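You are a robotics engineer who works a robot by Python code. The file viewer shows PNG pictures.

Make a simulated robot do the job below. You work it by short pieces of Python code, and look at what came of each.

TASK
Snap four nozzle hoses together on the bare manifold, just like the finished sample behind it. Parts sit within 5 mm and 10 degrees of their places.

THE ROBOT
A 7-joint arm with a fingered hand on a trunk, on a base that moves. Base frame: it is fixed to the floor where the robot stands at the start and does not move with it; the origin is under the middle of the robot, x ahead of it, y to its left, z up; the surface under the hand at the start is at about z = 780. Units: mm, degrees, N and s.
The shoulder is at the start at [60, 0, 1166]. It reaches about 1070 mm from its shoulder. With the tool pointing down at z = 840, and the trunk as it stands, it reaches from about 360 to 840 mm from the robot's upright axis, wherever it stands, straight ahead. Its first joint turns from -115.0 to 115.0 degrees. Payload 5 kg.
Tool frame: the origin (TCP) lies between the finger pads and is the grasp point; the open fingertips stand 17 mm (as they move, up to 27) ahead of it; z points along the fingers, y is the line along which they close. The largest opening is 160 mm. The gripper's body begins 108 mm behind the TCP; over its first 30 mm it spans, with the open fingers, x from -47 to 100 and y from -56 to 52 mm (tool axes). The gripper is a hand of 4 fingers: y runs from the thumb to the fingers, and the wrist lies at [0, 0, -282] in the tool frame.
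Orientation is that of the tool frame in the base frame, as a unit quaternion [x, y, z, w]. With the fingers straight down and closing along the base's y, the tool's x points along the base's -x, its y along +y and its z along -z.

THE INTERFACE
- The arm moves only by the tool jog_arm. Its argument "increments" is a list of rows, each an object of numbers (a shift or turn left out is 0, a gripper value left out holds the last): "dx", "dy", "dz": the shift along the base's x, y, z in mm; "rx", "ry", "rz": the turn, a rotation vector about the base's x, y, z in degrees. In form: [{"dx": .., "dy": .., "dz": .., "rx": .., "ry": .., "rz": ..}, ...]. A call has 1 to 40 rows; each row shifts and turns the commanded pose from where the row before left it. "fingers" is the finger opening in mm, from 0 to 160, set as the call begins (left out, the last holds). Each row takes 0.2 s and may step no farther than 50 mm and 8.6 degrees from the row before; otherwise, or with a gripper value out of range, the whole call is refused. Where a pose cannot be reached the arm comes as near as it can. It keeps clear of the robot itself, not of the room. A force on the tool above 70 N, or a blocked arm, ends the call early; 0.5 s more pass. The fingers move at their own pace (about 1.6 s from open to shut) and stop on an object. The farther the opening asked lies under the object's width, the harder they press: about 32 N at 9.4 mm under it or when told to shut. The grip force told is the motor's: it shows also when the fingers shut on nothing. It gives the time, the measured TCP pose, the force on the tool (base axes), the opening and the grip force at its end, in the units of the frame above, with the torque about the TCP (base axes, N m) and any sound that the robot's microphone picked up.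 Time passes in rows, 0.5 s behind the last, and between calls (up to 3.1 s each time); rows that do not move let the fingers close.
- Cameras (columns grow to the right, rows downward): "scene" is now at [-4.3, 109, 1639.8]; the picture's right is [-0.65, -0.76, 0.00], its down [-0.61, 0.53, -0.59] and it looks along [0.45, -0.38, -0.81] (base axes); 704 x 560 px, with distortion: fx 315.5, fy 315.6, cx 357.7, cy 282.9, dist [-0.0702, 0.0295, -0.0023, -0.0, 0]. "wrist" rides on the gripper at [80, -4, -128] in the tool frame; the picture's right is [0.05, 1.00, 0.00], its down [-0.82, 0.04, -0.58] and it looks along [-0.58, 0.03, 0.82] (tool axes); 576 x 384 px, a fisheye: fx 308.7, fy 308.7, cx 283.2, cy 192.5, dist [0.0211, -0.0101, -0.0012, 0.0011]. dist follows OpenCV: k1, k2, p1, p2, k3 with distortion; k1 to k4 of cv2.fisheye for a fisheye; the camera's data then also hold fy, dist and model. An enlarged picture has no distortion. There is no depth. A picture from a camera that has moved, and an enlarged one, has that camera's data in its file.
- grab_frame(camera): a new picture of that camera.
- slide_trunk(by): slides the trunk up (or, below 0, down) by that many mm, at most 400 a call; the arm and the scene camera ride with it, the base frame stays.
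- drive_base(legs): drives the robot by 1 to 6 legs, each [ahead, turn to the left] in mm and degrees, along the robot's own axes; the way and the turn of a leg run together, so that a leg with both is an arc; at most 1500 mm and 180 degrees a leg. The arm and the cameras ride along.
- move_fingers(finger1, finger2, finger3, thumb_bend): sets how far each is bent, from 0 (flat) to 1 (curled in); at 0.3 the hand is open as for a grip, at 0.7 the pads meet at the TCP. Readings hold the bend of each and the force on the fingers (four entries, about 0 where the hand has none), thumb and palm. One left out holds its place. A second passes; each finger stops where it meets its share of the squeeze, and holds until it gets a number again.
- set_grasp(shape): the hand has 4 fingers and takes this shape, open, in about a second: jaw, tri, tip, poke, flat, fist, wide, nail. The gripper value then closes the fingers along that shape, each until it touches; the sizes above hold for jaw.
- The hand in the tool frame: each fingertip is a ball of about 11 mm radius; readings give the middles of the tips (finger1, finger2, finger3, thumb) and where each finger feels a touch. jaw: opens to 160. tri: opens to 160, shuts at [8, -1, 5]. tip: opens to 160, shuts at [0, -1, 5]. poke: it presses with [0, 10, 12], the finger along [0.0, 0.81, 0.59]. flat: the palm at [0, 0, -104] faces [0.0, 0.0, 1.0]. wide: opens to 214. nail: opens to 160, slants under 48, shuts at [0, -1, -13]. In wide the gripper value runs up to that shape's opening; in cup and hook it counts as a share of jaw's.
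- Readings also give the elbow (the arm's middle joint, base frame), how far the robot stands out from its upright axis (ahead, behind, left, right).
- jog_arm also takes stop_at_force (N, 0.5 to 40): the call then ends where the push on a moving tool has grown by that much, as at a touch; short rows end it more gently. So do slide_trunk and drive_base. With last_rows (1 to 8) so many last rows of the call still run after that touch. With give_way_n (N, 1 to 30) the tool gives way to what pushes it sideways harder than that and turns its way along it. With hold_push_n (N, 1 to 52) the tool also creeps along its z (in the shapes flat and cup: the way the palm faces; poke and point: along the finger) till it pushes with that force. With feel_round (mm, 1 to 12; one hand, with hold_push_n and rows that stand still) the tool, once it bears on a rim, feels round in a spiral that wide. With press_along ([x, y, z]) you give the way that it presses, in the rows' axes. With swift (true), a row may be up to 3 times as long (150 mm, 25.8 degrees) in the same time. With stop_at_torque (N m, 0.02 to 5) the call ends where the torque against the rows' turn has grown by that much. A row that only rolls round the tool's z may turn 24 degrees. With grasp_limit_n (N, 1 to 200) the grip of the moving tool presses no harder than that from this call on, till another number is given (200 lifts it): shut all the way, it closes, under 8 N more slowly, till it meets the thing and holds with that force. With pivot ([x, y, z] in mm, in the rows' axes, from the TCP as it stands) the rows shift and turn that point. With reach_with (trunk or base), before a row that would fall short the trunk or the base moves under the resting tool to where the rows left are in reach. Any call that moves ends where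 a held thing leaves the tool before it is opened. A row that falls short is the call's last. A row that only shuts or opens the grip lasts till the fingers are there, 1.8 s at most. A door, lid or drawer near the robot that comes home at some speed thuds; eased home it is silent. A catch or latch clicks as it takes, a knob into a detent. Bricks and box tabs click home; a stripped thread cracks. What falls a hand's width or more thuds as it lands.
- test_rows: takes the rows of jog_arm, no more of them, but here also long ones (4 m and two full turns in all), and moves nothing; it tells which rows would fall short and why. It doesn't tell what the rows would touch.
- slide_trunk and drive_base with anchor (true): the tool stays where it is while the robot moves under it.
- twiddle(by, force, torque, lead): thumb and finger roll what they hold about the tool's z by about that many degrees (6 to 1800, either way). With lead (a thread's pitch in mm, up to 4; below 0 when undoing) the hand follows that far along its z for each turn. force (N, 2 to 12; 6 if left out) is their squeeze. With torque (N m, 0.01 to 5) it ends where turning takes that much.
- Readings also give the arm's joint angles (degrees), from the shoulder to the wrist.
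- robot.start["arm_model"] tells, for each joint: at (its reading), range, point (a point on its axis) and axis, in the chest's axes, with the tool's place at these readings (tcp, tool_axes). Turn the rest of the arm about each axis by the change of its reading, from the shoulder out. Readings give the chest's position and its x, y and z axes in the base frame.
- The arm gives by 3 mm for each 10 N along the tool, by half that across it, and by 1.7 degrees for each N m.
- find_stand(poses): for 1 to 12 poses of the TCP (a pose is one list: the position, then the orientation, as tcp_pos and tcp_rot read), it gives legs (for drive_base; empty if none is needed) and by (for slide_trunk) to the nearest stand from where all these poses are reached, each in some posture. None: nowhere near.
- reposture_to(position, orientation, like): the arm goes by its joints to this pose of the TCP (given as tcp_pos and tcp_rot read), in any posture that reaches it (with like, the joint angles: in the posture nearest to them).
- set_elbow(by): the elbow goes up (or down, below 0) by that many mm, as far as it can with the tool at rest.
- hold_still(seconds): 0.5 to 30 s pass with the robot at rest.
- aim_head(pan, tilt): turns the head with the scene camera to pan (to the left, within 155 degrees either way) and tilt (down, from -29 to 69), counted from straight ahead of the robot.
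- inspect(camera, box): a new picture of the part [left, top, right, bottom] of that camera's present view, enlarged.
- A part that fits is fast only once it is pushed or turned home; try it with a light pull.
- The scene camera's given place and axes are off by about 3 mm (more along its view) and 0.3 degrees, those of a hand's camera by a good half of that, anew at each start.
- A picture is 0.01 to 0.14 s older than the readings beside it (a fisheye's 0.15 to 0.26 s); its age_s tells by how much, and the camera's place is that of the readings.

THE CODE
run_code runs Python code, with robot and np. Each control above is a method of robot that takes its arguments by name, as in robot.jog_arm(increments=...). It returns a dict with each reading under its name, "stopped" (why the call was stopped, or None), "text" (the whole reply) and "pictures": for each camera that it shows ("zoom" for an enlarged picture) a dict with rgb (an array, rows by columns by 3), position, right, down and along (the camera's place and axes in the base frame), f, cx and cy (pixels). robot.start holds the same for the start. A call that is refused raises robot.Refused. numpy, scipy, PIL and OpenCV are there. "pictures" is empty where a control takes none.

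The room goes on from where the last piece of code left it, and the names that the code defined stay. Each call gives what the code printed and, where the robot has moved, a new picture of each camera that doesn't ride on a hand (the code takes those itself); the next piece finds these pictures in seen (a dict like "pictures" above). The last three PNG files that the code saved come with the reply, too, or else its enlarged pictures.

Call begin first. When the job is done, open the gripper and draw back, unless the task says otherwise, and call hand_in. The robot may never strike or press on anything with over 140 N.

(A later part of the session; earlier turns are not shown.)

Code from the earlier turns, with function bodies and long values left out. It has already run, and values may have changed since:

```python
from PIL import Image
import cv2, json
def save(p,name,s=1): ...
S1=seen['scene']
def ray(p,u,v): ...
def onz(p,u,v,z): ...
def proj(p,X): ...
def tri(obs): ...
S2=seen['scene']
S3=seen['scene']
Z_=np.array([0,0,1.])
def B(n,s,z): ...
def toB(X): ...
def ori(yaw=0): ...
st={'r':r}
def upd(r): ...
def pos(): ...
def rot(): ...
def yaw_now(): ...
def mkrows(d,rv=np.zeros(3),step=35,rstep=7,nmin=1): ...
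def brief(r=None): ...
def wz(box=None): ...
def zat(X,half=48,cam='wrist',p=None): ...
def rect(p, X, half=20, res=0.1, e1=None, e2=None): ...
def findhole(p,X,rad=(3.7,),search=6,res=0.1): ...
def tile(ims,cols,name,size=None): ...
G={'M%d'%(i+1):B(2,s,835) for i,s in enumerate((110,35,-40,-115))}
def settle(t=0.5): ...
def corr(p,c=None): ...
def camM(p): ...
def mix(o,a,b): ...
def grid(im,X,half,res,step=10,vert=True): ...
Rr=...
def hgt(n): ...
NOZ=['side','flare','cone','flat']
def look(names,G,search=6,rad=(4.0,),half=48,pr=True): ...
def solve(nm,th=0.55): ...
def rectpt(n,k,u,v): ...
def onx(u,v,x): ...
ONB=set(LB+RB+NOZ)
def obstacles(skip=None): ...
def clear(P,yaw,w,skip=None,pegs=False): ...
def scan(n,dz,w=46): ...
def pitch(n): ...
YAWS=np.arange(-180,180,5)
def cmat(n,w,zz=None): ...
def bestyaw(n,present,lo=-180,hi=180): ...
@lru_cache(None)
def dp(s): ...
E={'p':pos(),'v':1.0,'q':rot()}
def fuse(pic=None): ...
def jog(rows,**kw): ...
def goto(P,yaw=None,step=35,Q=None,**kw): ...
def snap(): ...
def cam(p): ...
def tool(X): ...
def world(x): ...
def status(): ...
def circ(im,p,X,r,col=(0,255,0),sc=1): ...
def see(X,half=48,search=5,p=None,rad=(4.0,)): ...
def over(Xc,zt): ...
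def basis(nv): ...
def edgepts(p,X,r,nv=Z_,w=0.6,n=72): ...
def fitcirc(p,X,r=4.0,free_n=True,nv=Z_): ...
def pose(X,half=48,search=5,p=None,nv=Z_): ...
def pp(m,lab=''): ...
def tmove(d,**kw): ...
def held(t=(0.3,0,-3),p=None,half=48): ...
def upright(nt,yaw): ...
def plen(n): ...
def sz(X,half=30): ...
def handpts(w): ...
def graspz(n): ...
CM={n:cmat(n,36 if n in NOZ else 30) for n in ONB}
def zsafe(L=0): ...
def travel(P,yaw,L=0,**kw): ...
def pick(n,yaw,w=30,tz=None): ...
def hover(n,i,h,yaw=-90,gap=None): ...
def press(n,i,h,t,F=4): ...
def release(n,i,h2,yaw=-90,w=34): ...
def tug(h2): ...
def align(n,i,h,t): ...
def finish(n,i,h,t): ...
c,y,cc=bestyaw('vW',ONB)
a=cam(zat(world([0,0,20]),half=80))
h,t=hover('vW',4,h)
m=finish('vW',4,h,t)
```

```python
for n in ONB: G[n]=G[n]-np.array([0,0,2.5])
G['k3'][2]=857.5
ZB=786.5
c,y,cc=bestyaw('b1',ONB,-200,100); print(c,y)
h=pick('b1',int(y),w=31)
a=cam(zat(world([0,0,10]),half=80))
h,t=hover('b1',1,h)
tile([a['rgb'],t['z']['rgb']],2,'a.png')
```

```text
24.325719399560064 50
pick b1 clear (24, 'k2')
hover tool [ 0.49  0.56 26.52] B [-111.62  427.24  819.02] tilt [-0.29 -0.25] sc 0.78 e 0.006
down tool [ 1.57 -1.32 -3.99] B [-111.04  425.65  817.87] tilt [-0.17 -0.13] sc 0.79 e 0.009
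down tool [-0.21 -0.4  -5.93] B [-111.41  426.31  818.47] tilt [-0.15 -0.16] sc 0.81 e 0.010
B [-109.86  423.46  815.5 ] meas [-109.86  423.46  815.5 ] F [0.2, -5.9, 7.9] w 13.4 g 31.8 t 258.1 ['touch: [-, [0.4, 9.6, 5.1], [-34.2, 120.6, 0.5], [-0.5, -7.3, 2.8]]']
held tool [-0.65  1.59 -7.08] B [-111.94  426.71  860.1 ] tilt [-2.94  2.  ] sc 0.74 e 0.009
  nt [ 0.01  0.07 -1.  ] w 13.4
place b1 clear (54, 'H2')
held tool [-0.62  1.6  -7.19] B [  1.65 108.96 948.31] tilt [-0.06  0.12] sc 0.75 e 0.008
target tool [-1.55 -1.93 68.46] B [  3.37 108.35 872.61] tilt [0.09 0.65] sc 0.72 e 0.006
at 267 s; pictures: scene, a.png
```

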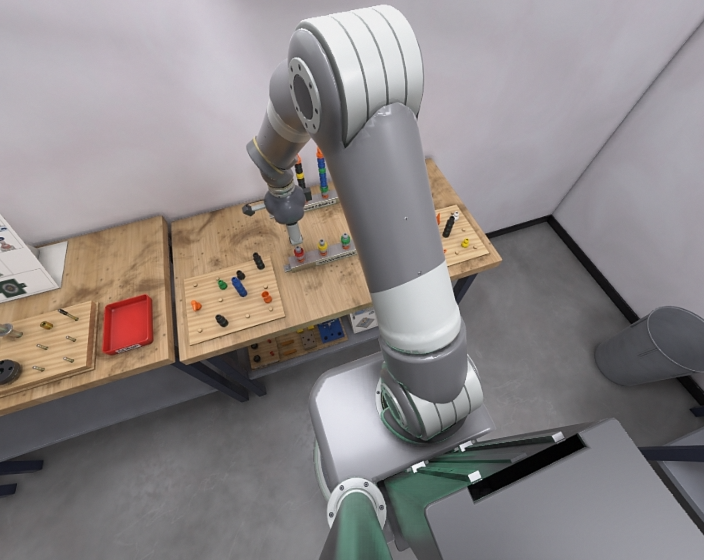

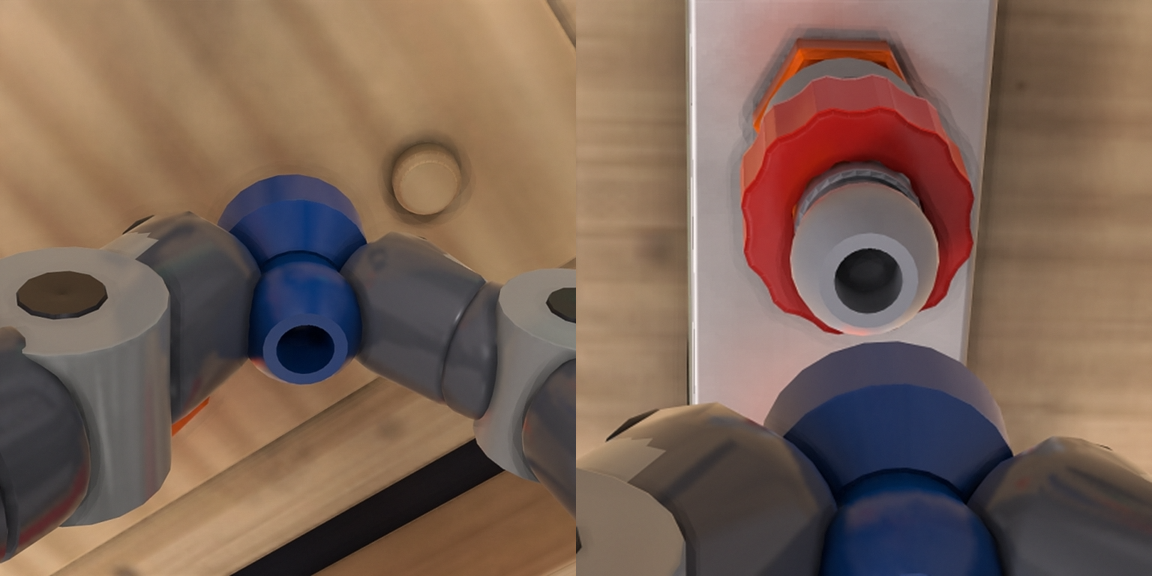

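```python
Sn=robot.grab_frame(camera='scene')['pictures']['scene']
for uv in [(105,304),(151,294),(152,342),(102,355)]: print(toB(onz(S3,*uv,808)))
a=rect(S3,B(-80,520,800),(200,170),0.7); b=rect(Sn,B(-80,520,800),(200,170),0.7)
zz=robot.inspect(camera='scene',box=[85,260,225,372])['pictures']['zoom']
c=rect(zz,B(-80,520,808),(200,170),0.7)
cv2.drawMarker(c,(int((200-(530-520))/0.7),int((170+101)/0.7)),(0,255,0))
tile([a,b,c],3,'a.png')
```

```text
[ 37.89 710.09 808.  ]
[ 27.3  574.09 808.  ]
[-132.69  574.66  808.  ]
[-127.04  710.28  808.  ]
at 267 s; pictures: a.png
```

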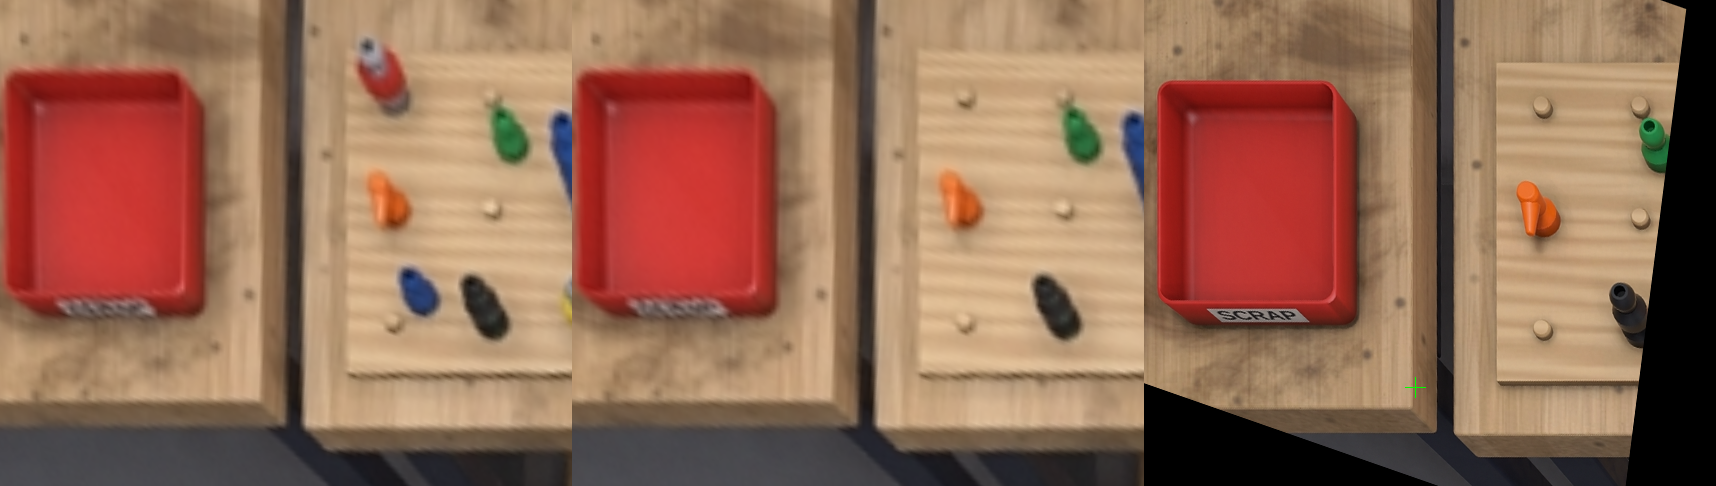

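```python
_ob=obstacles
def obstacles(skip=None):
    ob=[o for o in _ob(skip) if o[0]!='tray']
    for n in range(-220,200,15):
        for s in (525,540,555,570): ob.append(('tray',B(n,s,820),12))
    for n in range(-150,40,15):
        for s in (560,580,600): ob.append(('tray',B(n,s,855),12))
    return ob
m=finish('b1',1,h,t); save(m['z'],'a.png')
CM.update({n:cmat(n,36 if n in NOZ else 31) for n in ONB})
dp.cache_clear(); print(dp((2,1,1,1)))
```

```text
align [ -0.87   0.12 -44.48] [-0.26  0.02] 0.72
offset [ -0.87   0.12 -44.48]
STOPPED: stopped in row 17: the force on the tool changed by as much as was asked; the commanded pose now lies on the row's line, as far along as the tool got
B [  1.8  109.69 885.2 ] meas [  1.8  109.69 885.2 ] F [0.9, 2.9, 2.0] w 13.4 g 32.2 t 274.0 ['touch: [-, [-0.1, 10.0, 5.1], -, [0.2, -6.7, 2.8]]', 'heard: snap', "stopped in row 17: the force on the tool changed by as much as was asked; the commanded pose now lies on the row's line, as far along as the tool got"]
seated tool [-0.41  1.69 -7.31] B [  2.42 108.77 892.34] tilt [-0.03  0.1 ] sc 0.75 e 0.004
rise [-0.14  0.12 19.5 ] want 20 heard True
tug force [2.98, 3.38, -5.81] after 2.4 False
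H1 top tool [-0.96 -0.5  33.78] B [  2.84 108.94 892.31] tilt [-0.06  0.45] sc 0.80 e 0.007
(np.float64(0.4400281819742321), (('k1', -40, 23, 20), ('k3', -80, 55, 20), ('b3', -90, 51, 60), ('r1', -50, 18, 40), ('w1', -80, 45, 40), ('y1', -135, 37, 0), ('g1', -110, 42, 20), ('b4', -100, 65, 40), ('flat', -5, 57, 0), ('k4', 10, 48, 80), ('flare', -55, 80, 0), ('k2', -130, 76, 40), ('cone', -105, 48, 0), ('b2', -130, 99, 40), ('side', -105, 42, 0)))
at 280 s; pictures: scene, a.png
```

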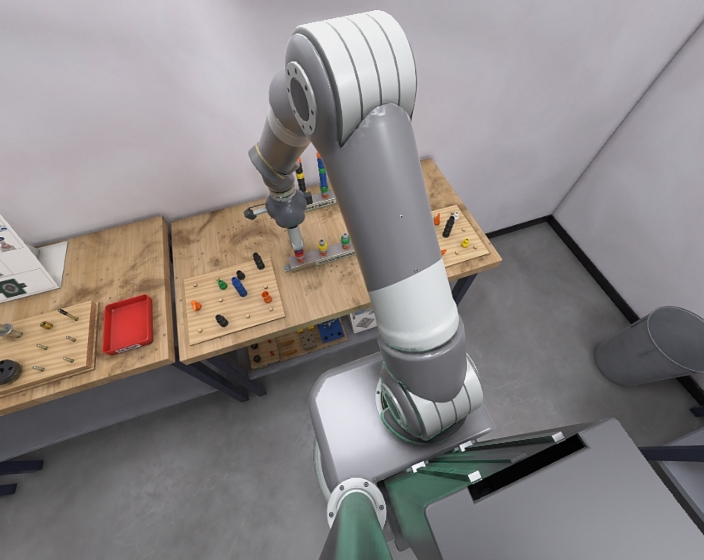

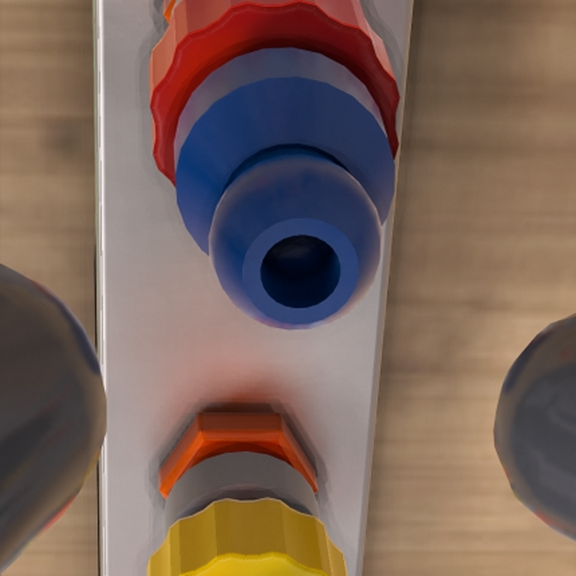

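```python
c,y,cc=bestyaw('k3',ONB,-200,100); print(c,y)
h=pick('k3',int(y),w=31)
a=cam(zat(world([0,0,25]),half=80))
h,t=hover('k3',2,h)
tile([a['rgb'],t['z']['rgb']],2,'a.png')
```

```text
53.99866248879273 -75
pick k3 clear (54, 'k1')
hover tool [-2.78 -1.08 25.04] B [ 31.31 236.9  859.72] tilt [-0.34  0.32] sc 0.75 e 0.007
down tool [ 1.46  1.05 -5.47] B [ 31.66 237.99 859.28] tilt [0.11 0.22] sc 0.78 e 0.010
down tool [ 0.23 -1.02 -5.6 ] B [ 31.4  237.25 859.13] tilt [-0.18  0.2 ] sc 0.78 e 0.010
B [ 32.45 237.28 853.52] meas [ 34.21 237.02 852.9 ] F [0.9, 0.3, 1.6] w 11.8 g 32.1 t 289.6 ['touch: [-, [-0.3, 6.8, 5.5], -, [0.3, -9.5, 1.8]]']
held tool [ 0.32 -0.07 -7.9 ] B [ 33.44 238.17 903.65] tilt [4.78 1.43] sc 0.72 e 0.007
  nt [-0.    0.09 -1.  ] w 12.3
place k3 clear (60, 'H1')
held tool [ 0.17 -0.02 -7.88] B [  2.22  31.16 998.78] tilt [0.06 0.36] sc 0.78 e 0.008
target tool [  3.41 -10.85 117.64] B [  2.49  33.88 872.78] tilt [-0.22  0.68] sc 0.75 e 0.009
at 296 s; pictures: scene, a.png
```

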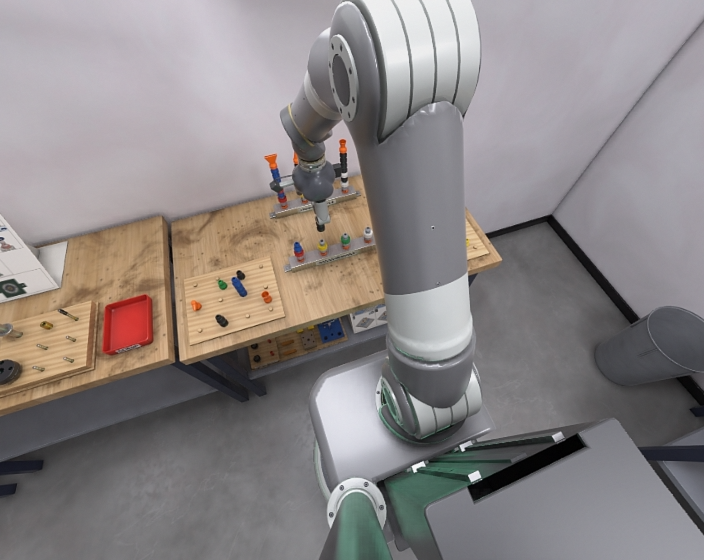

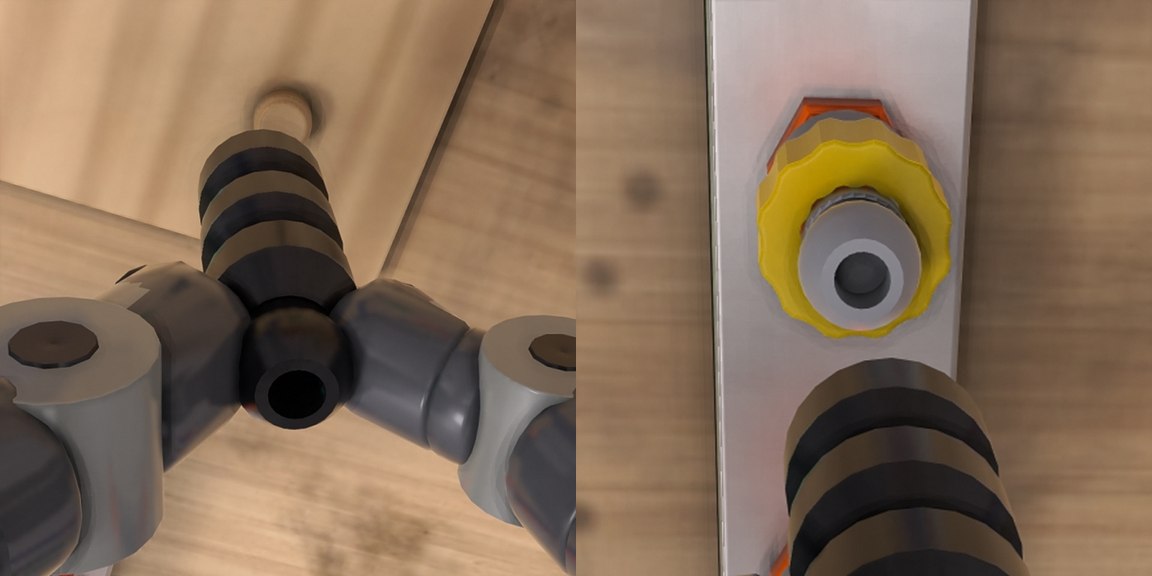

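```python
im=t['z']['rgb'].copy(); circ(im,t['z'],h['X']-h['nv']*plen('k3'),12,(255,0,255))
m=finish('k3',2,h,t); tile([im,m['z']['rgb']],2,'a.png')
```

```text
align [  0.21  -0.38 -55.43] [-0.23  0.28] 0.73
offset [  0.21  -0.38 -55.43]
STOPPED: stopped in row 19: the force on the tool changed by as much as was asked; the commanded pose now lies on the row's line, as far along as the tool got
B [  3.23  34.41 925.9 ] meas [  3.23  34.41 925.9 ] F [0.2, -2.6, 2.0] w 12.2 g 32.9 t 303.4 ['touch: [-, [0.1, 6.6, 4.5], -, [-0.1, -8.8, 2.3]]', 'heard: snap', "stopped in row 19: the force on the tool changed by as much as was asked; the commanded pose now lies on the row's line, as far along as the tool got"]
seated tool [ 0.1  -0.05 -7.99] B [  2.29  34.69 934.09] tilt [-0.26  0.55] sc 0.78 e 0.009
rise [-0.43  1.49 62.01] want 60 heard True
tug force [1.73, -3.95, -3.9] after 2.4 False
H2 top tool [-1.62 -1.15 31.  ] B [  2.91  33.88 933.81] tilt [0.11 0.36] sc 0.74 e 0.010
at 310 s; pictures: scene, a.png
```

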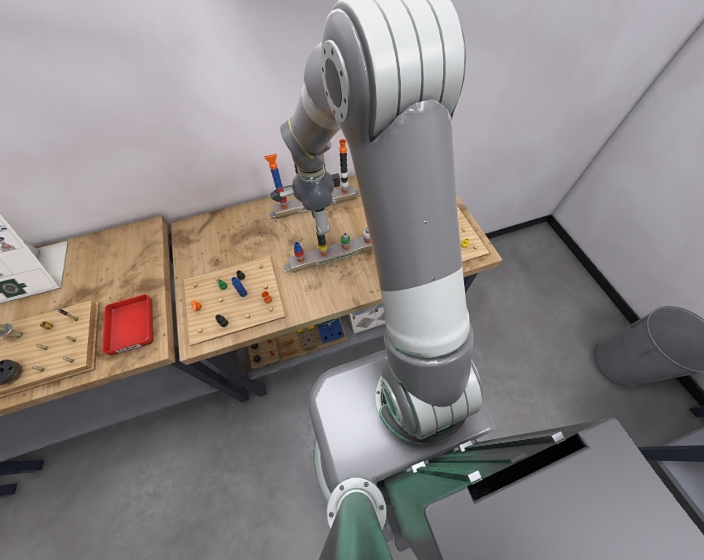

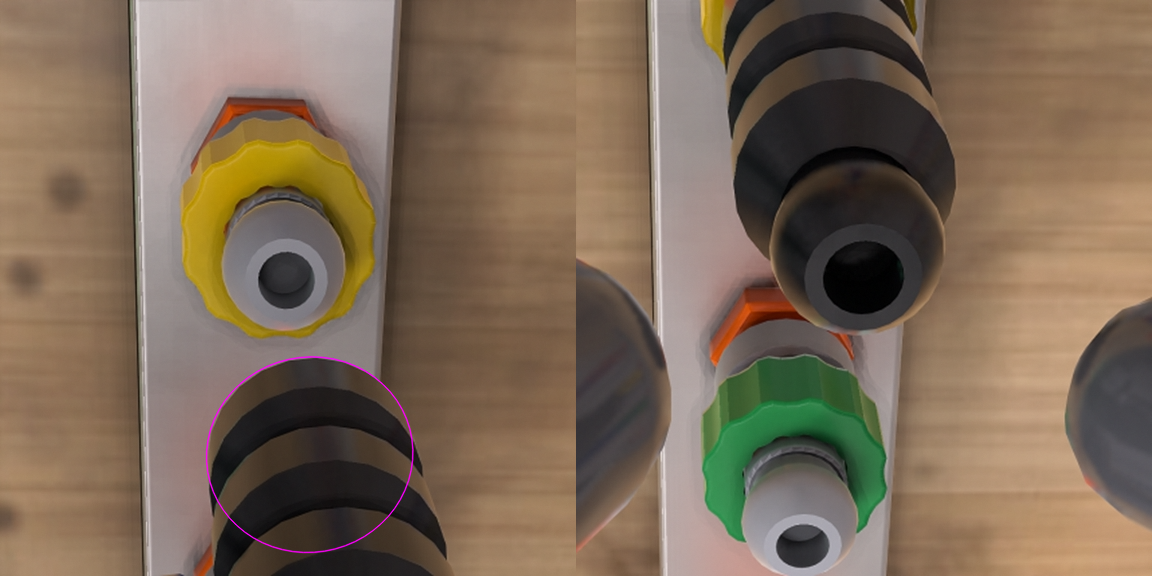

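```python
def choose(n,lo=-200,hi=100,w=31,pr=True):
    P=np.r_[G[n][:2],graspz(n)]; res=[]
    for y in range(lo,hi+1,5):
        c=clear(P,y,w,n); cp=clear(P,y,w,n,pegs=True)
        res.append((min(c[0],30)+0.1*c[0]+2*min(cp[0],5)-0.02*abs(y+90),y,c,cp))
    res.sort(reverse=True)
    if pr: print(n,res[:3])
    return res[0][1]
def do(n,i,lo=-200,hi=100):
    y=choose(n,lo,hi); h=pick(n,y,w=31); a=cam(zat(world([0,0,15]),half=80))
    h,t=hover(n,i,h); m=finish(n,i,h,t); return [a['rgb'],m['z']['rgb']]
tile(do('k1',4),2,'a.png')
```

```text
k1 [(34.3, -40, (23, 'b4'), (6, 'peg')), (34.199999999999996, -35, (23, 'g1'), (7, 'peg')), (30.8, -30, (20, 'g1'), (8, 'peg'))]
pick k1 clear (23, 'b4')
hover tool [ 0.21  1.93 26.9 ] B [ 14.68 303.73 819.12] tilt [-0.22  0.12] sc 0.81 e 0.006
down tool [-0.28 -0.86 -5.84] B [ 14.88 303.3  818.99] tilt [-0.17  0.18] sc 0.79 e 0.007
B [ 15.2  304.1  813.14] meas [ 15.29 304.32 813.3 ] F [0.1, 0.3, -0.9] w 12.1 g 14.3 t 319.7 ['touch: [-, [-0.3, 8.2, 5.6], -, [0.1, -9.4, 3.6]]']
held tool [-0.36 -0.46 -6.86] B [ 14.14 304.17 862.37] tilt [2.02 2.33] sc 0.75 e 0.009
  nt [-0.    0.05 -1.  ] w 12.0
place k1 clear (55, 'H3')
held tool [-0.44  0.11 -6.97] B [   3.63 -116.44  948.66] tilt [0.56 0.52] sc 0.75 e 0.003
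target tool [ 0.3  -4.13 68.46] B [   3.31 -116.33  873.1 ] tilt [-0.09  0.56] sc 0.74 e 0.003
  align [ -0.62  -0.52 -45.5 ] [0.67 0.47] 0.75
offset [ -0.62  -0.52 -45.5 ]
STOPPED: stopped in row 19: the force on the tool changed by as much as was asked; the commanded pose now lies on the row's line, as far along as the tool got
B [   4.03 -115.67  887.1 ] meas [   4.03 -115.67  887.1 ] F [0.2, 0.1, 1.6] w 11.2 g 19.0 t 335.1 ['touch: [-, [1.4, 8.1, 6.7], -, [-1.5, -9.0, 2.5]]', 'heard: snap', "stopped in row 19: the force on the tool changed by as much as was asked; the commanded pose now lies on the row's line, as far along as the tool got"]
seated tool [-0.31 -0.08 -7.32] B [   3.2  -116.21  894.21] tilt [0.03 0.02] sc 0.75 e 0.009
rise [ 0.46 -0.53 21.98] want 20 heard True
tug force [3.42, 0.9, -4.38] after 2.4 False
H4 top tool [ 0.96 -0.38 32.79] B [   3.41 -115.62  893.48] tilt [0.04 0.13] sc 0.77 e 0.004
at 341 s; pictures: scene, a.png
```

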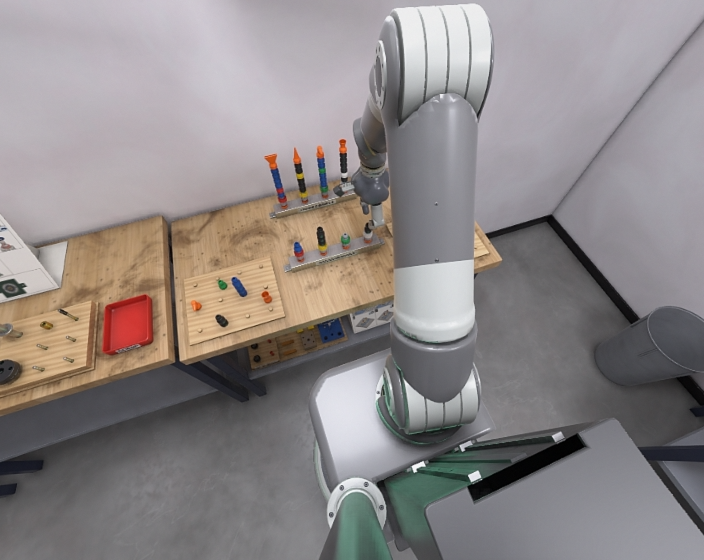

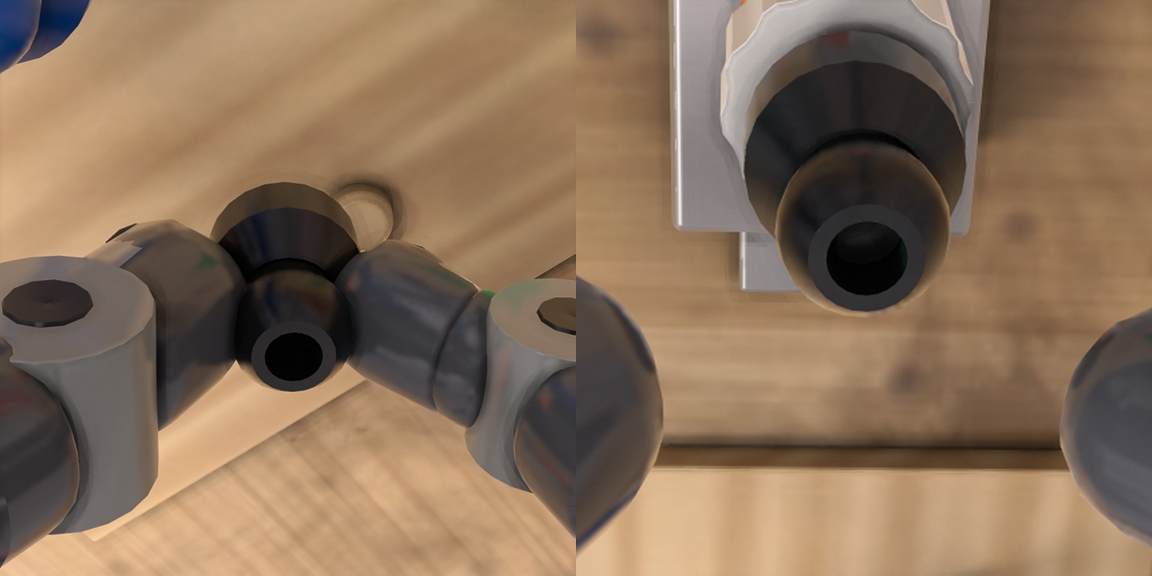

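```python
tile(do('b3',3,-200,25),2,'a.png')
for n in ('r1','w1','y1','g1'): choose(n,-260 if n!='g1' else -200,25)
```

```text
b3 [(45.1, -90, (51, 'b2'), (44, 'peg')), (44.8, -85, (49, 'b2'), (44, 'peg')), (44.8, -95, (49, 'b2'), (44, 'peg'))]
pick b3 clear (51, 'b2')
hover tool [-2.43  0.25 24.19] B [  33.84 -243.52  860.16] tilt [-0.02  0.44] sc 0.75 e 0.007
down tool [ 0.29 -1.48 -5.47] B [  33.49 -243.12  860.04] tilt [-0.03  0.3 ] sc 0.76 e 0.008
down tool [ 0.96 -0.21 -5.57] B [  33.88 -242.35  859.4 ] tilt [-0.15  0.46] sc 0.75 e 0.009
down tool [-0.45 -0.83 -5.69] B [  33.46 -243.12  859.48] tilt [-0.07  0.34] sc 0.76 e 0.008
B [  34.29 -242.68  853.79] meas [  34.24 -243.15  854.6 ] F [0.1, -0.1, 0.3] w 10.9 g 32.5 t 352.5 ['touch: [-, [-0.3, 9.8, 5.1], -, [-0.1, -7.0, 3.2]]']
held tool [-0.46  1.79 -7.64] B [  36.02 -243.73  902.87] tilt [3.97 0.15] sc 0.68 e 0.010
  nt [ 0.    0.07 -1.  ] w 10.9
place b3 clear (54, 'H2')
held tool [-0.48  1.73 -7.76] B [   3.89  -42.46 1000.13] tilt [-0.16  0.06] sc 0.70 e 0.008
target tool [ -0.28  -8.14 119.76] B [  2.57 -41.97 872.23] tilt [0.01 0.69] sc 0.64 e 0.008
  align [  0.65  -1.12 -56.43] [0.01 0.01] 0.67
  align [ -0.46  -0.47 -56.52] [-0.35  0.04] 0.66
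offset [ -0.46  -0.47 -56.52]
STOPPED: stopped in row 19: the force on the tool changed by as much as was asked; the commanded pose now lies on the row's line, as far along as the tool got
B [  1.56 -39.4  925.6 ] meas [  1.56 -39.4  925.6 ] F [2.0, 2.7, 1.6] w 11.2 g 31.7 t 368.0 ['touch: [-, [0.1, 9.8, 5.7], -, [0.2, -7.3, 4.1]]', 'heard: snap', "stopped in row 19: the force on the tool changed by as much as was asked; the commanded pose now lies on the row's line, as far along as the tool got"]
seated tool [-0.29  1.64 -7.98] B [  2.03 -40.34 933.71] tilt [-0.14  0.05] sc 0.75 e 0.010
rise [-0.25  2.1  61.14] want 60 heard True
tug force [4.17, 1.59, -6.91] after 4 False
H3 top tool [ 0.09 -1.61 31.43] B [  2.57 -40.43 933.78] tilt [-0.03  0.35] sc 0.74 e 0.006
r1 [(23.0, -50, (18, 'k4'), (2, 'peg')), (18.7, -55, (14, 'b2'), (2, 'peg')), (18.3, -45, (12, 'k4'), (3, 'peg'))]
w1 [(42.4, -60, (30, 'cone'), (5, 'peg')), (41.1, -65, (36, 'cone'), (4, 'peg')), (40.2, -235, (31, 'cone'), (8, 'peg'))]
y1 [(40.699999999999996, -150, (29, 'flat'), (6, 'peg')), (38.6, -145, (27, 'w1'), (6, 'peg')), (38.400000000000006, -155, (27, 'flat'), (6, 'peg'))]
g1 [(43.800000000000004, -110, (42, 'k2'), (9, 'peg')), (43.7, -105, (40, 'b4'), (9, 'peg')), (43.7, -115, (42, 'side'), (9, 'peg'))]
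at 375 s; pictures: scene, a.png
```

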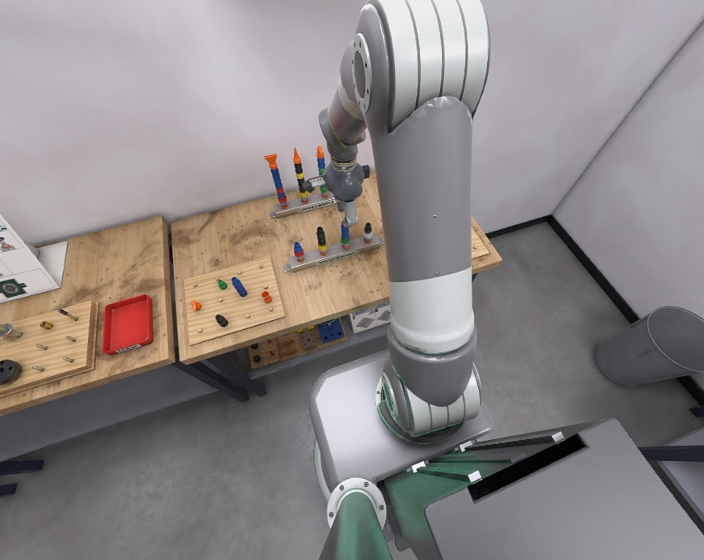

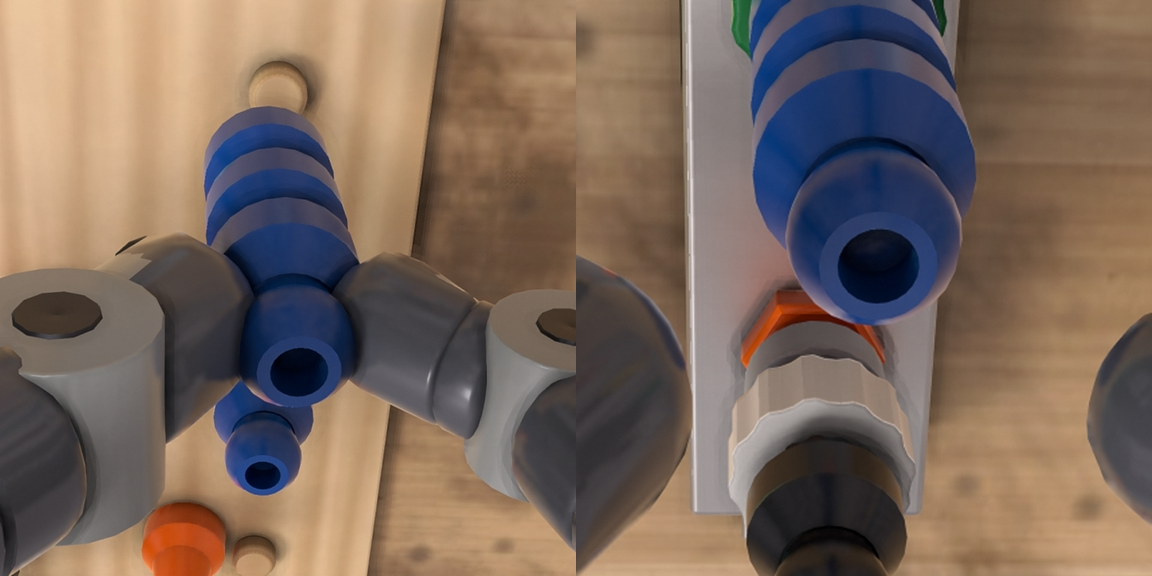

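```python
tile(do('w1',4,-200,25),2,'a.png')
```

```text
w1 [(42.4, -60, (30, 'cone'), (5, 'peg')), (41.1, -65, (36, 'cone'), (4, 'peg')), (37.6, -70, (40, 'k4'), (2, 'peg'))]
pick w1 clear (30, 'cone')
hover tool [ 7.01  3.26 16.22] B [  14.3  -438.29  827.35] tilt [17.28  3.78] sc 0.26 e 0.197
Traceback (most recent call last):
  File "code45", line 2, in <module>
    tile(do('w1',4,-200,25),2,'a.png')
         ~~^^^^^^^^^^^^^^^^
  File "code43", line 11, in do
    y=choose(n,lo,hi); h=pick(n,y,w=31); a=cam(zat(world([0,0,15]),half=80))
                         ~~~~^^^^^^^^^^
  File "code32", line 24, in pick
    assert m['sc']>0.55 and m['e']<0.03 and np.linalg.norm(m['X']-G[n])<7
           ^^^^^^^^^^^^^^^^^^^^^^^^^^^^^^^^^^^^^^^^^^^^^^^^^^^^^^^^^^^^^^
AssertionError
at 380 s; pictures: scene, 714_zoom.png
```

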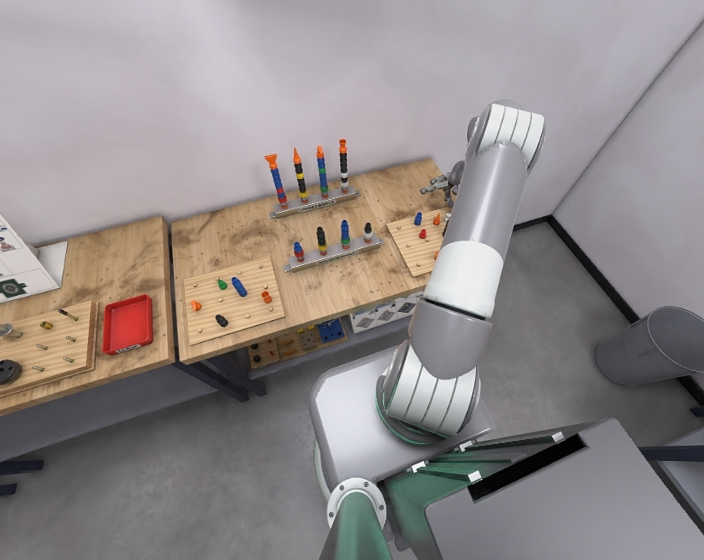

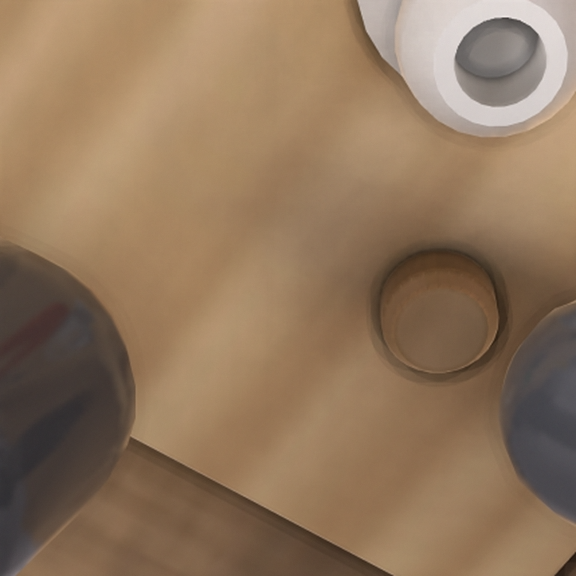

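```python
status(); p=snap(); save(p,'a.png',2)
pc=cam(p)
z=cam(zat(G['w1'],half=100,p=p))
Xc,rr,sc,vi=findhole(z,G['w1'],(4.0,),35); print(toB(Xc),sc, toB(G['w1']))
for n in ('k4','y1','r1','b2'):
    u,v=proj(pc,G[n])[0]; print(n,u,v)
Image.fromarray(rect(pc,B(-30,-400,790),(130,110),0.3)).save('b.png')
```

```text
B [  14.95 -445.87  843.63] meas [  14.72 -445.27  843.1 ] F [0.0, 0.9, -0.5] w 29.6 g 0.0 t 380.5 []
[  15.91 -419.41  816.41] 0.8903986328244134 [  12.61 -447.41  816.41]
k4 234.94119912986076 -19.02315904486531
y1 115.53207992155637 8.246848697597812
r1 385.72502987500843 -108.37637842880622
b2 486.45157593653516 -19.220757166033138
at 381 s; pictures: scene, a.png, b.png
```

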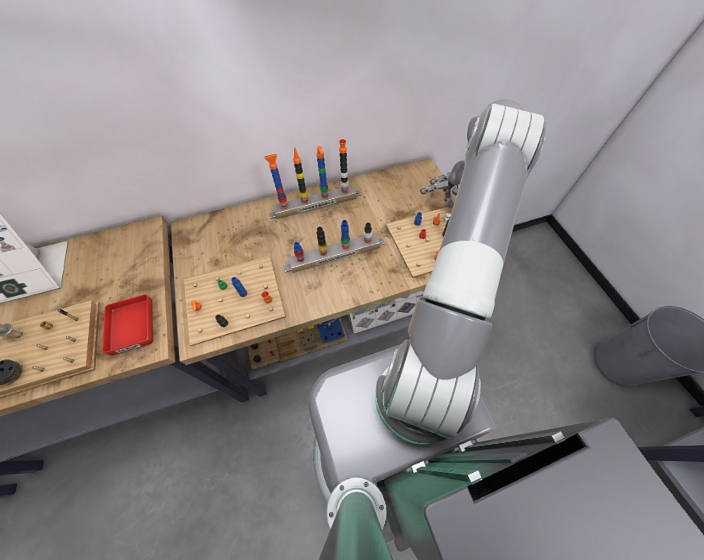

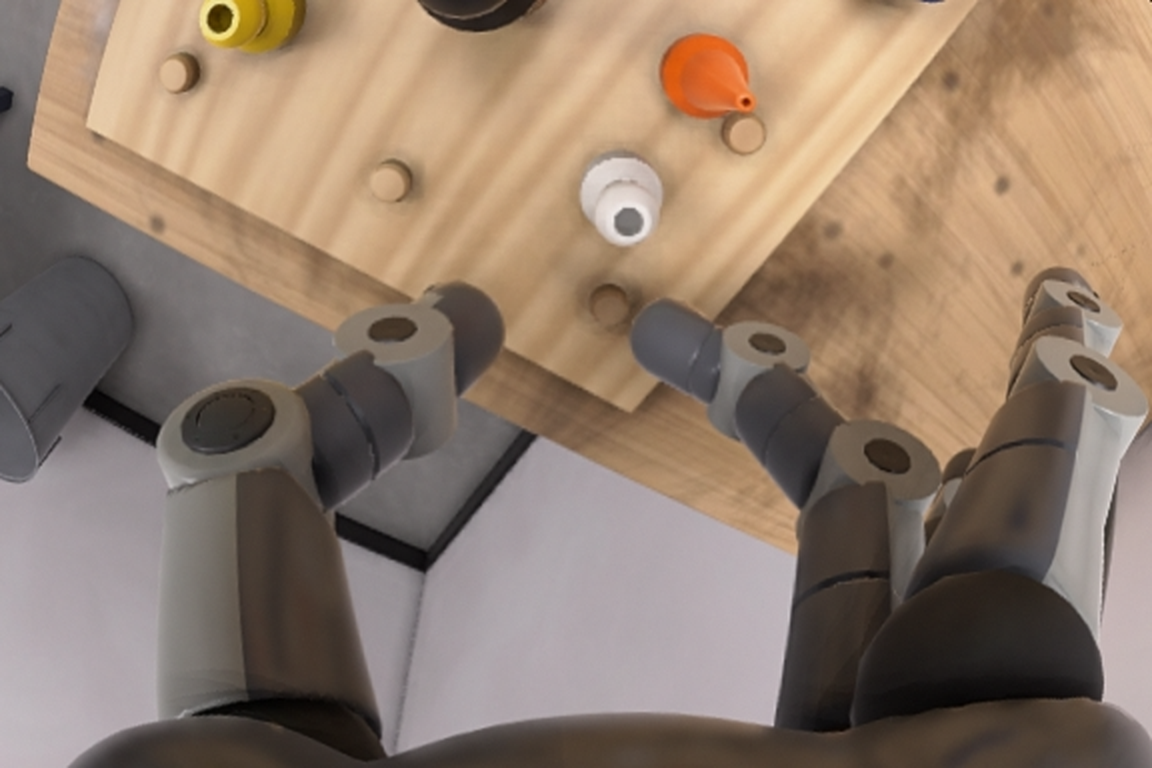

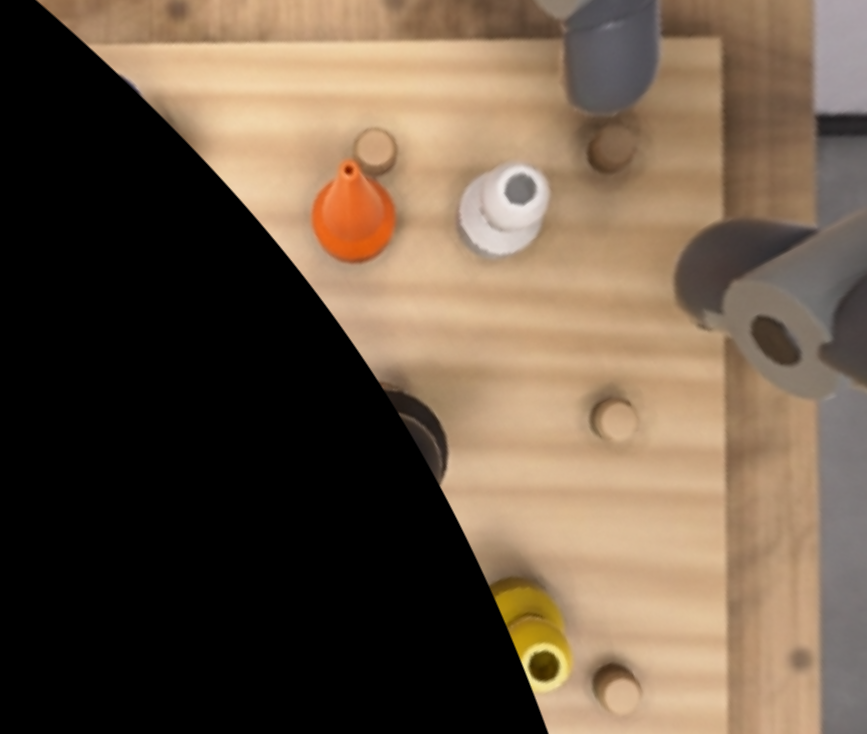

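```python
print(proj(S3,[G['w1'],Xc]))
ims=[]
for S in (S1,S2,Sn):
    im=rect(S,B(-30,-400,800),(130,110),0.5); ims.append(im)
tile(ims,3,'a.png')
import os,glob
print(sorted(glob.glob('*'))[-30:], len(glob.glob('*')))
```

```text
[[456.76 210.88]
 [449.18 212.15]]
['a.png', 'b.png', 'c.png', 'now.json', 'pics', 'printed.txt', 'w.png'] 7
at 381 s; pictures: a.png
```

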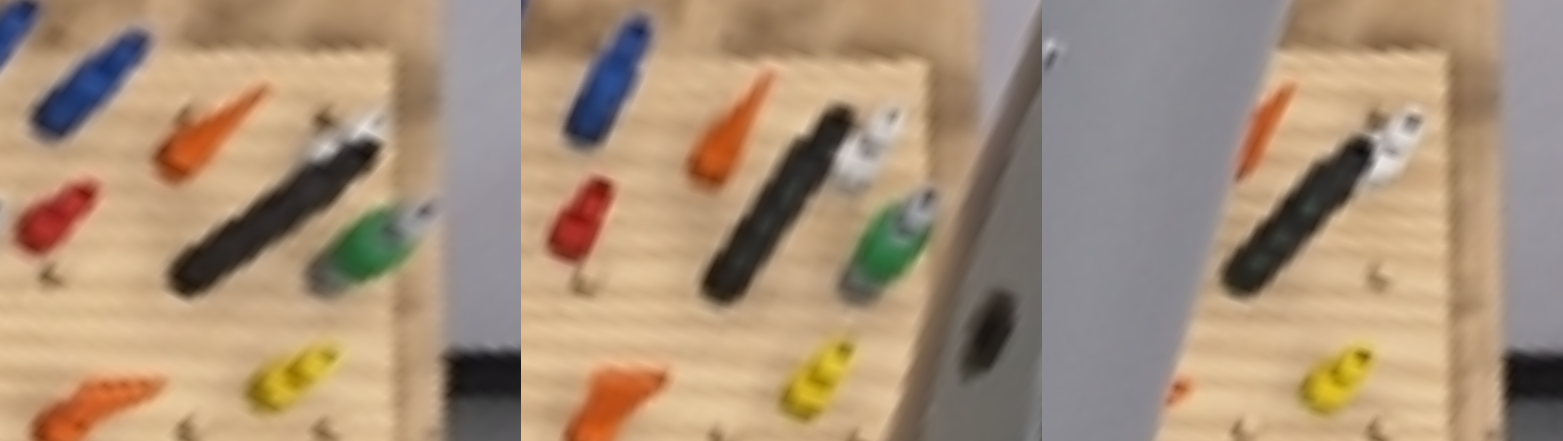

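```python
G['w1']=Xc.copy()
goto(np.r_[E['p'][:2],980]); goto(B(-90,-360,980),-5); goto(B(-90,-360,980),-5)
def survey(names,name='a.png',c=B(-45,-348,790)):
    p=snap()
    for n in names:
        if n not in ONB or n in NOZ: continue
        u,v=proj(cam(p),G[n])[0]
        if not(20<u<556 and 15<v<330): print(n,'not in view'); continue
        z=cam(zat(G[n],half=60,p=p)); Xc,rr,sc,vi=findhole(z,G[n],(4.0,),22)
        print(n,toB(Xc)-toB(G[n]),round(sc,2))
    pc=cam(p); im=cv2.resize(p['rgb'],None,fx=2,fy=2,interpolation=cv2.INTER_CUBIC)
    for n in names:
        if n in ONB:
            u,v=proj(pc,G[n])[0]; cv2.drawMarker(im,(int(2*u+.5),int(2*v+.5)),(0,255,0),cv2.MARKER_CROSS,12)
    Image.fromarray(im).save(name)
survey(list(Rr))
```

```text
b2 [1.3 0.1 0. ] 0.91
w1 [-8.5 -3.2  0. ] 0.31
k4 [ 0.9 -0.7  0. ] 0.89
r1 [0.6 0.  0. ] 0.89
y1 [-0.  -1.2  0. ] 0.92
at 385 s; pictures: scene, a.png
```

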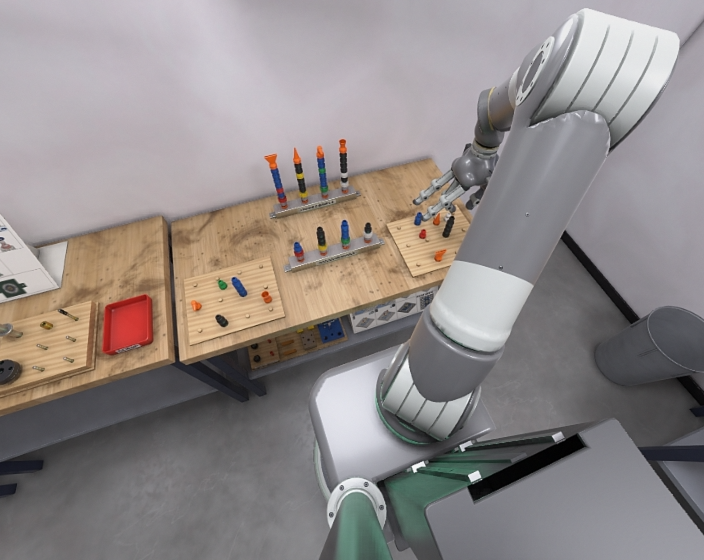

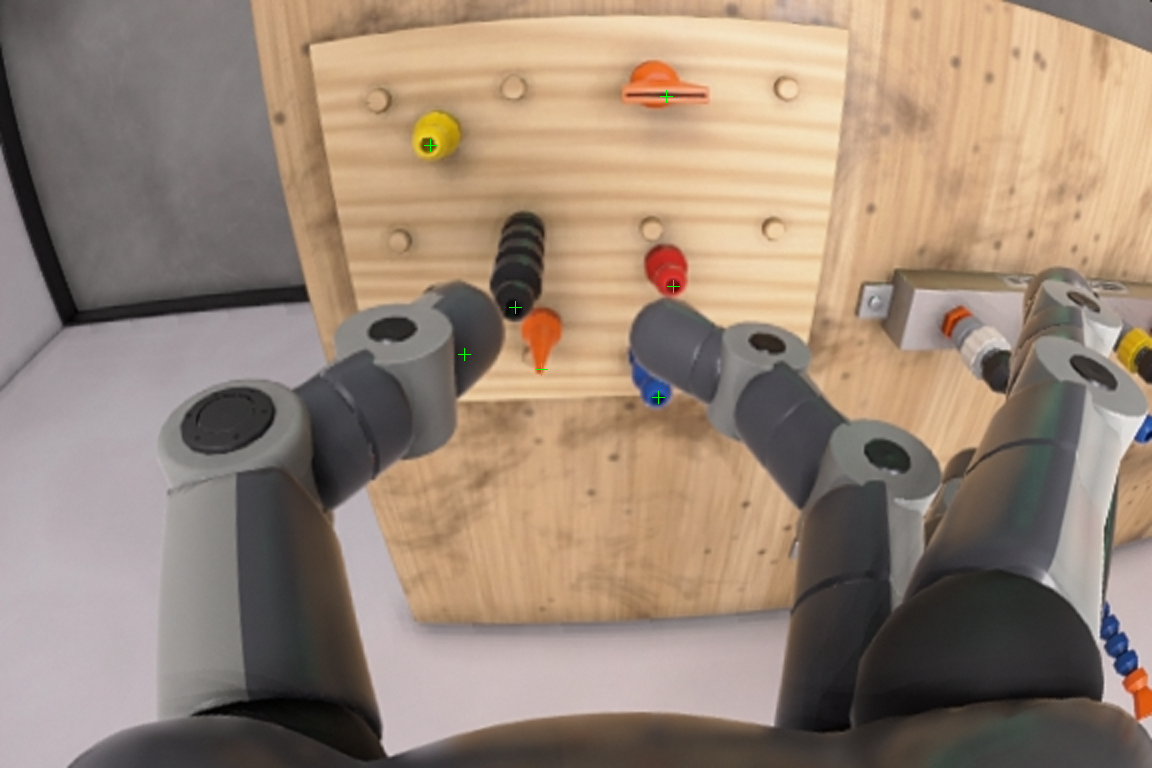

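```python
def precheck(n,yaw,w=31):
    P=G[n]+28*Z_; travel(P,yaw,fingers=w); goto(np.r_[P[:2],max(930,P[2]+30)],yaw,step=30)
    Xc,sc,z=see(G[n],half=60,search=20); print('precheck',n,toB(Xc)-toB(G[n]),round(sc,2))
    assert sc>0.6 and np.linalg.norm(Xc-G[n])<5
def pick(n,yaw,w=31,tz=-6.0):
    print('pick',n,'clear',clear(np.r_[G[n][:2],graspz(n)],yaw,w,n))
    precheck(n,yaw,w); goto(G[n]+28*Z_,yaw,step=25)
    m=pose(G[n]); pp(m,'hover')
    assert m['sc']>0.55 and m['e']<0.03 and np.linalg.norm(m['X']-G[n])<7
    goto(m['X']-E['q'].apply([0,-0.5,tz]),yaw,step=8,stop_at_force=6)
    assert not st['r']['stopped']
    for it in range(3):
        m=pose(m['X']); pp(m,'down'); d=m['t']-np.array([0,-0.5,tz])
        assert m['sc']>0.55 and np.linalg.norm(d)<5
        if abs(d[0])<0.6 and abs(d[1])<0.7 and abs(d[2])<0.9: break
        tmove(d)
    jog([{}]*5,fingers=0,grasp_limit_n=6); jog([{}]*3,fingers=0,grasp_limit_n=200); status()
    assert st['r']['width']>8
    jog([{'dz':3}]*4+[{'dz':10}]*3); ONB.discard(n)
    h=held((0.3,0,tz-1)); pp(h,'held'); print('  nt',h['nt'],'w',st['r']['width'])
    return h
tile(do('w1',4,-200,25),2,'a.png')
```

```text
w1 [(33.900000000000006, -75, (22, 'cone'), (16, 'peg')), (31.6, -70, (20, 'cone'), (14, 'peg')), (29.6, -80, (18, 'k4'), (18, 'k4'))]
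pick w1 clear (22, 'cone')
precheck w1 [-1.3 -1.   0. ] 0.9
hover tool [ 0.89 -2.17 24.73] B [  13.65 -419.84  818.98] tilt [-0.13  0.99] sc 0.73 e 0.007
down tool [ 1.45 -0.67 -5.59] B [  13.71 -419.13  819.25] tilt [-0.22  0.56] sc 0.71 e 0.010
down tool [ 0.13 -0.43 -6.67] B [  14.11 -418.88  819.35] tilt [-0.21  0.59] sc 0.71 e 0.008
B [  14.57 -418.92  812.68] meas [  14.14 -419.07  812.9 ] F [0.8, -0.3, 0.4] w 14.5 g 4.9 t 396.1 ['touch: [-, [0.2, 10.8, 9.0], -, [1.1, -10.2, 8.1]]']
held tool [ 0.36  0.78 -5.88] B [  15.59 -418.6   861.06] tilt [2.   1.34] sc 0.68 e 0.010
  nt [ 0.01  0.04 -1.  ] w 11.8
place w1 clear (55, 'H3')
held tool [ 0.58  2.49 -6.03] B [   3.61 -117.34  968.1 ] tilt [2.99 0.69] sc 0.69 e 0.004
held tool [ 0.69  2.49 -6.19] B [   3.79 -115.55  968.9 ] tilt [-0.07 -0.25] sc 0.71 e 0.009
target tool [-1.28 -5.78 69.75] B [   3.2  -116.19  892.48] tilt [0.03 0.4 ] sc 0.69 e 0.010
  align [ -0.74  -0.53 -45.4 ] [-0.06 -0.11] 0.69
  align [ -0.02  -1.02 -45.12] [ 0.02 -0.09] 0.71
  align [ -0.07  -0.87 -44.93] [-0.04  0.01] 0.71
offset [ -0.07  -0.87 -44.93]
STOPPED: stopped in row 19: the force on the tool changed by as much as was asked; the commanded pose now lies on the row's line, as far along as the tool got
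B [   1.63 -116.41  906.8 ] meas [   1.63 -116.41  906.8 ] F [-1.3, 0.3, 1.0] w 11.0 g 32.0 t 413.2 ['touch: [-, [-0.1, 11.4, 8.3], -, [0.4, -7.7, 6.1]]', 'heard: snap', "stopped in row 19: the force on the tool changed by as much as was asked; the commanded pose now lies on the row's line, as far along as the tool got"]
seated tool [ 0.72  2.31 -6.06] B [   3.76 -115.87  913.57] tilt [0.06 0.23] sc 0.68 e 0.005
rise [ 0.41  1.02 20.75] want 20 heard True
tug force [-1.95, 0.76, -4.67] after 2.4 False
H4 top tool [ 0.9  -1.98 34.89] B [   2.82 -115.53  912.9 ] tilt [-0.05  0.67] sc 0.81 e 0.007
at 419 s; pictures: scene, a.png
```

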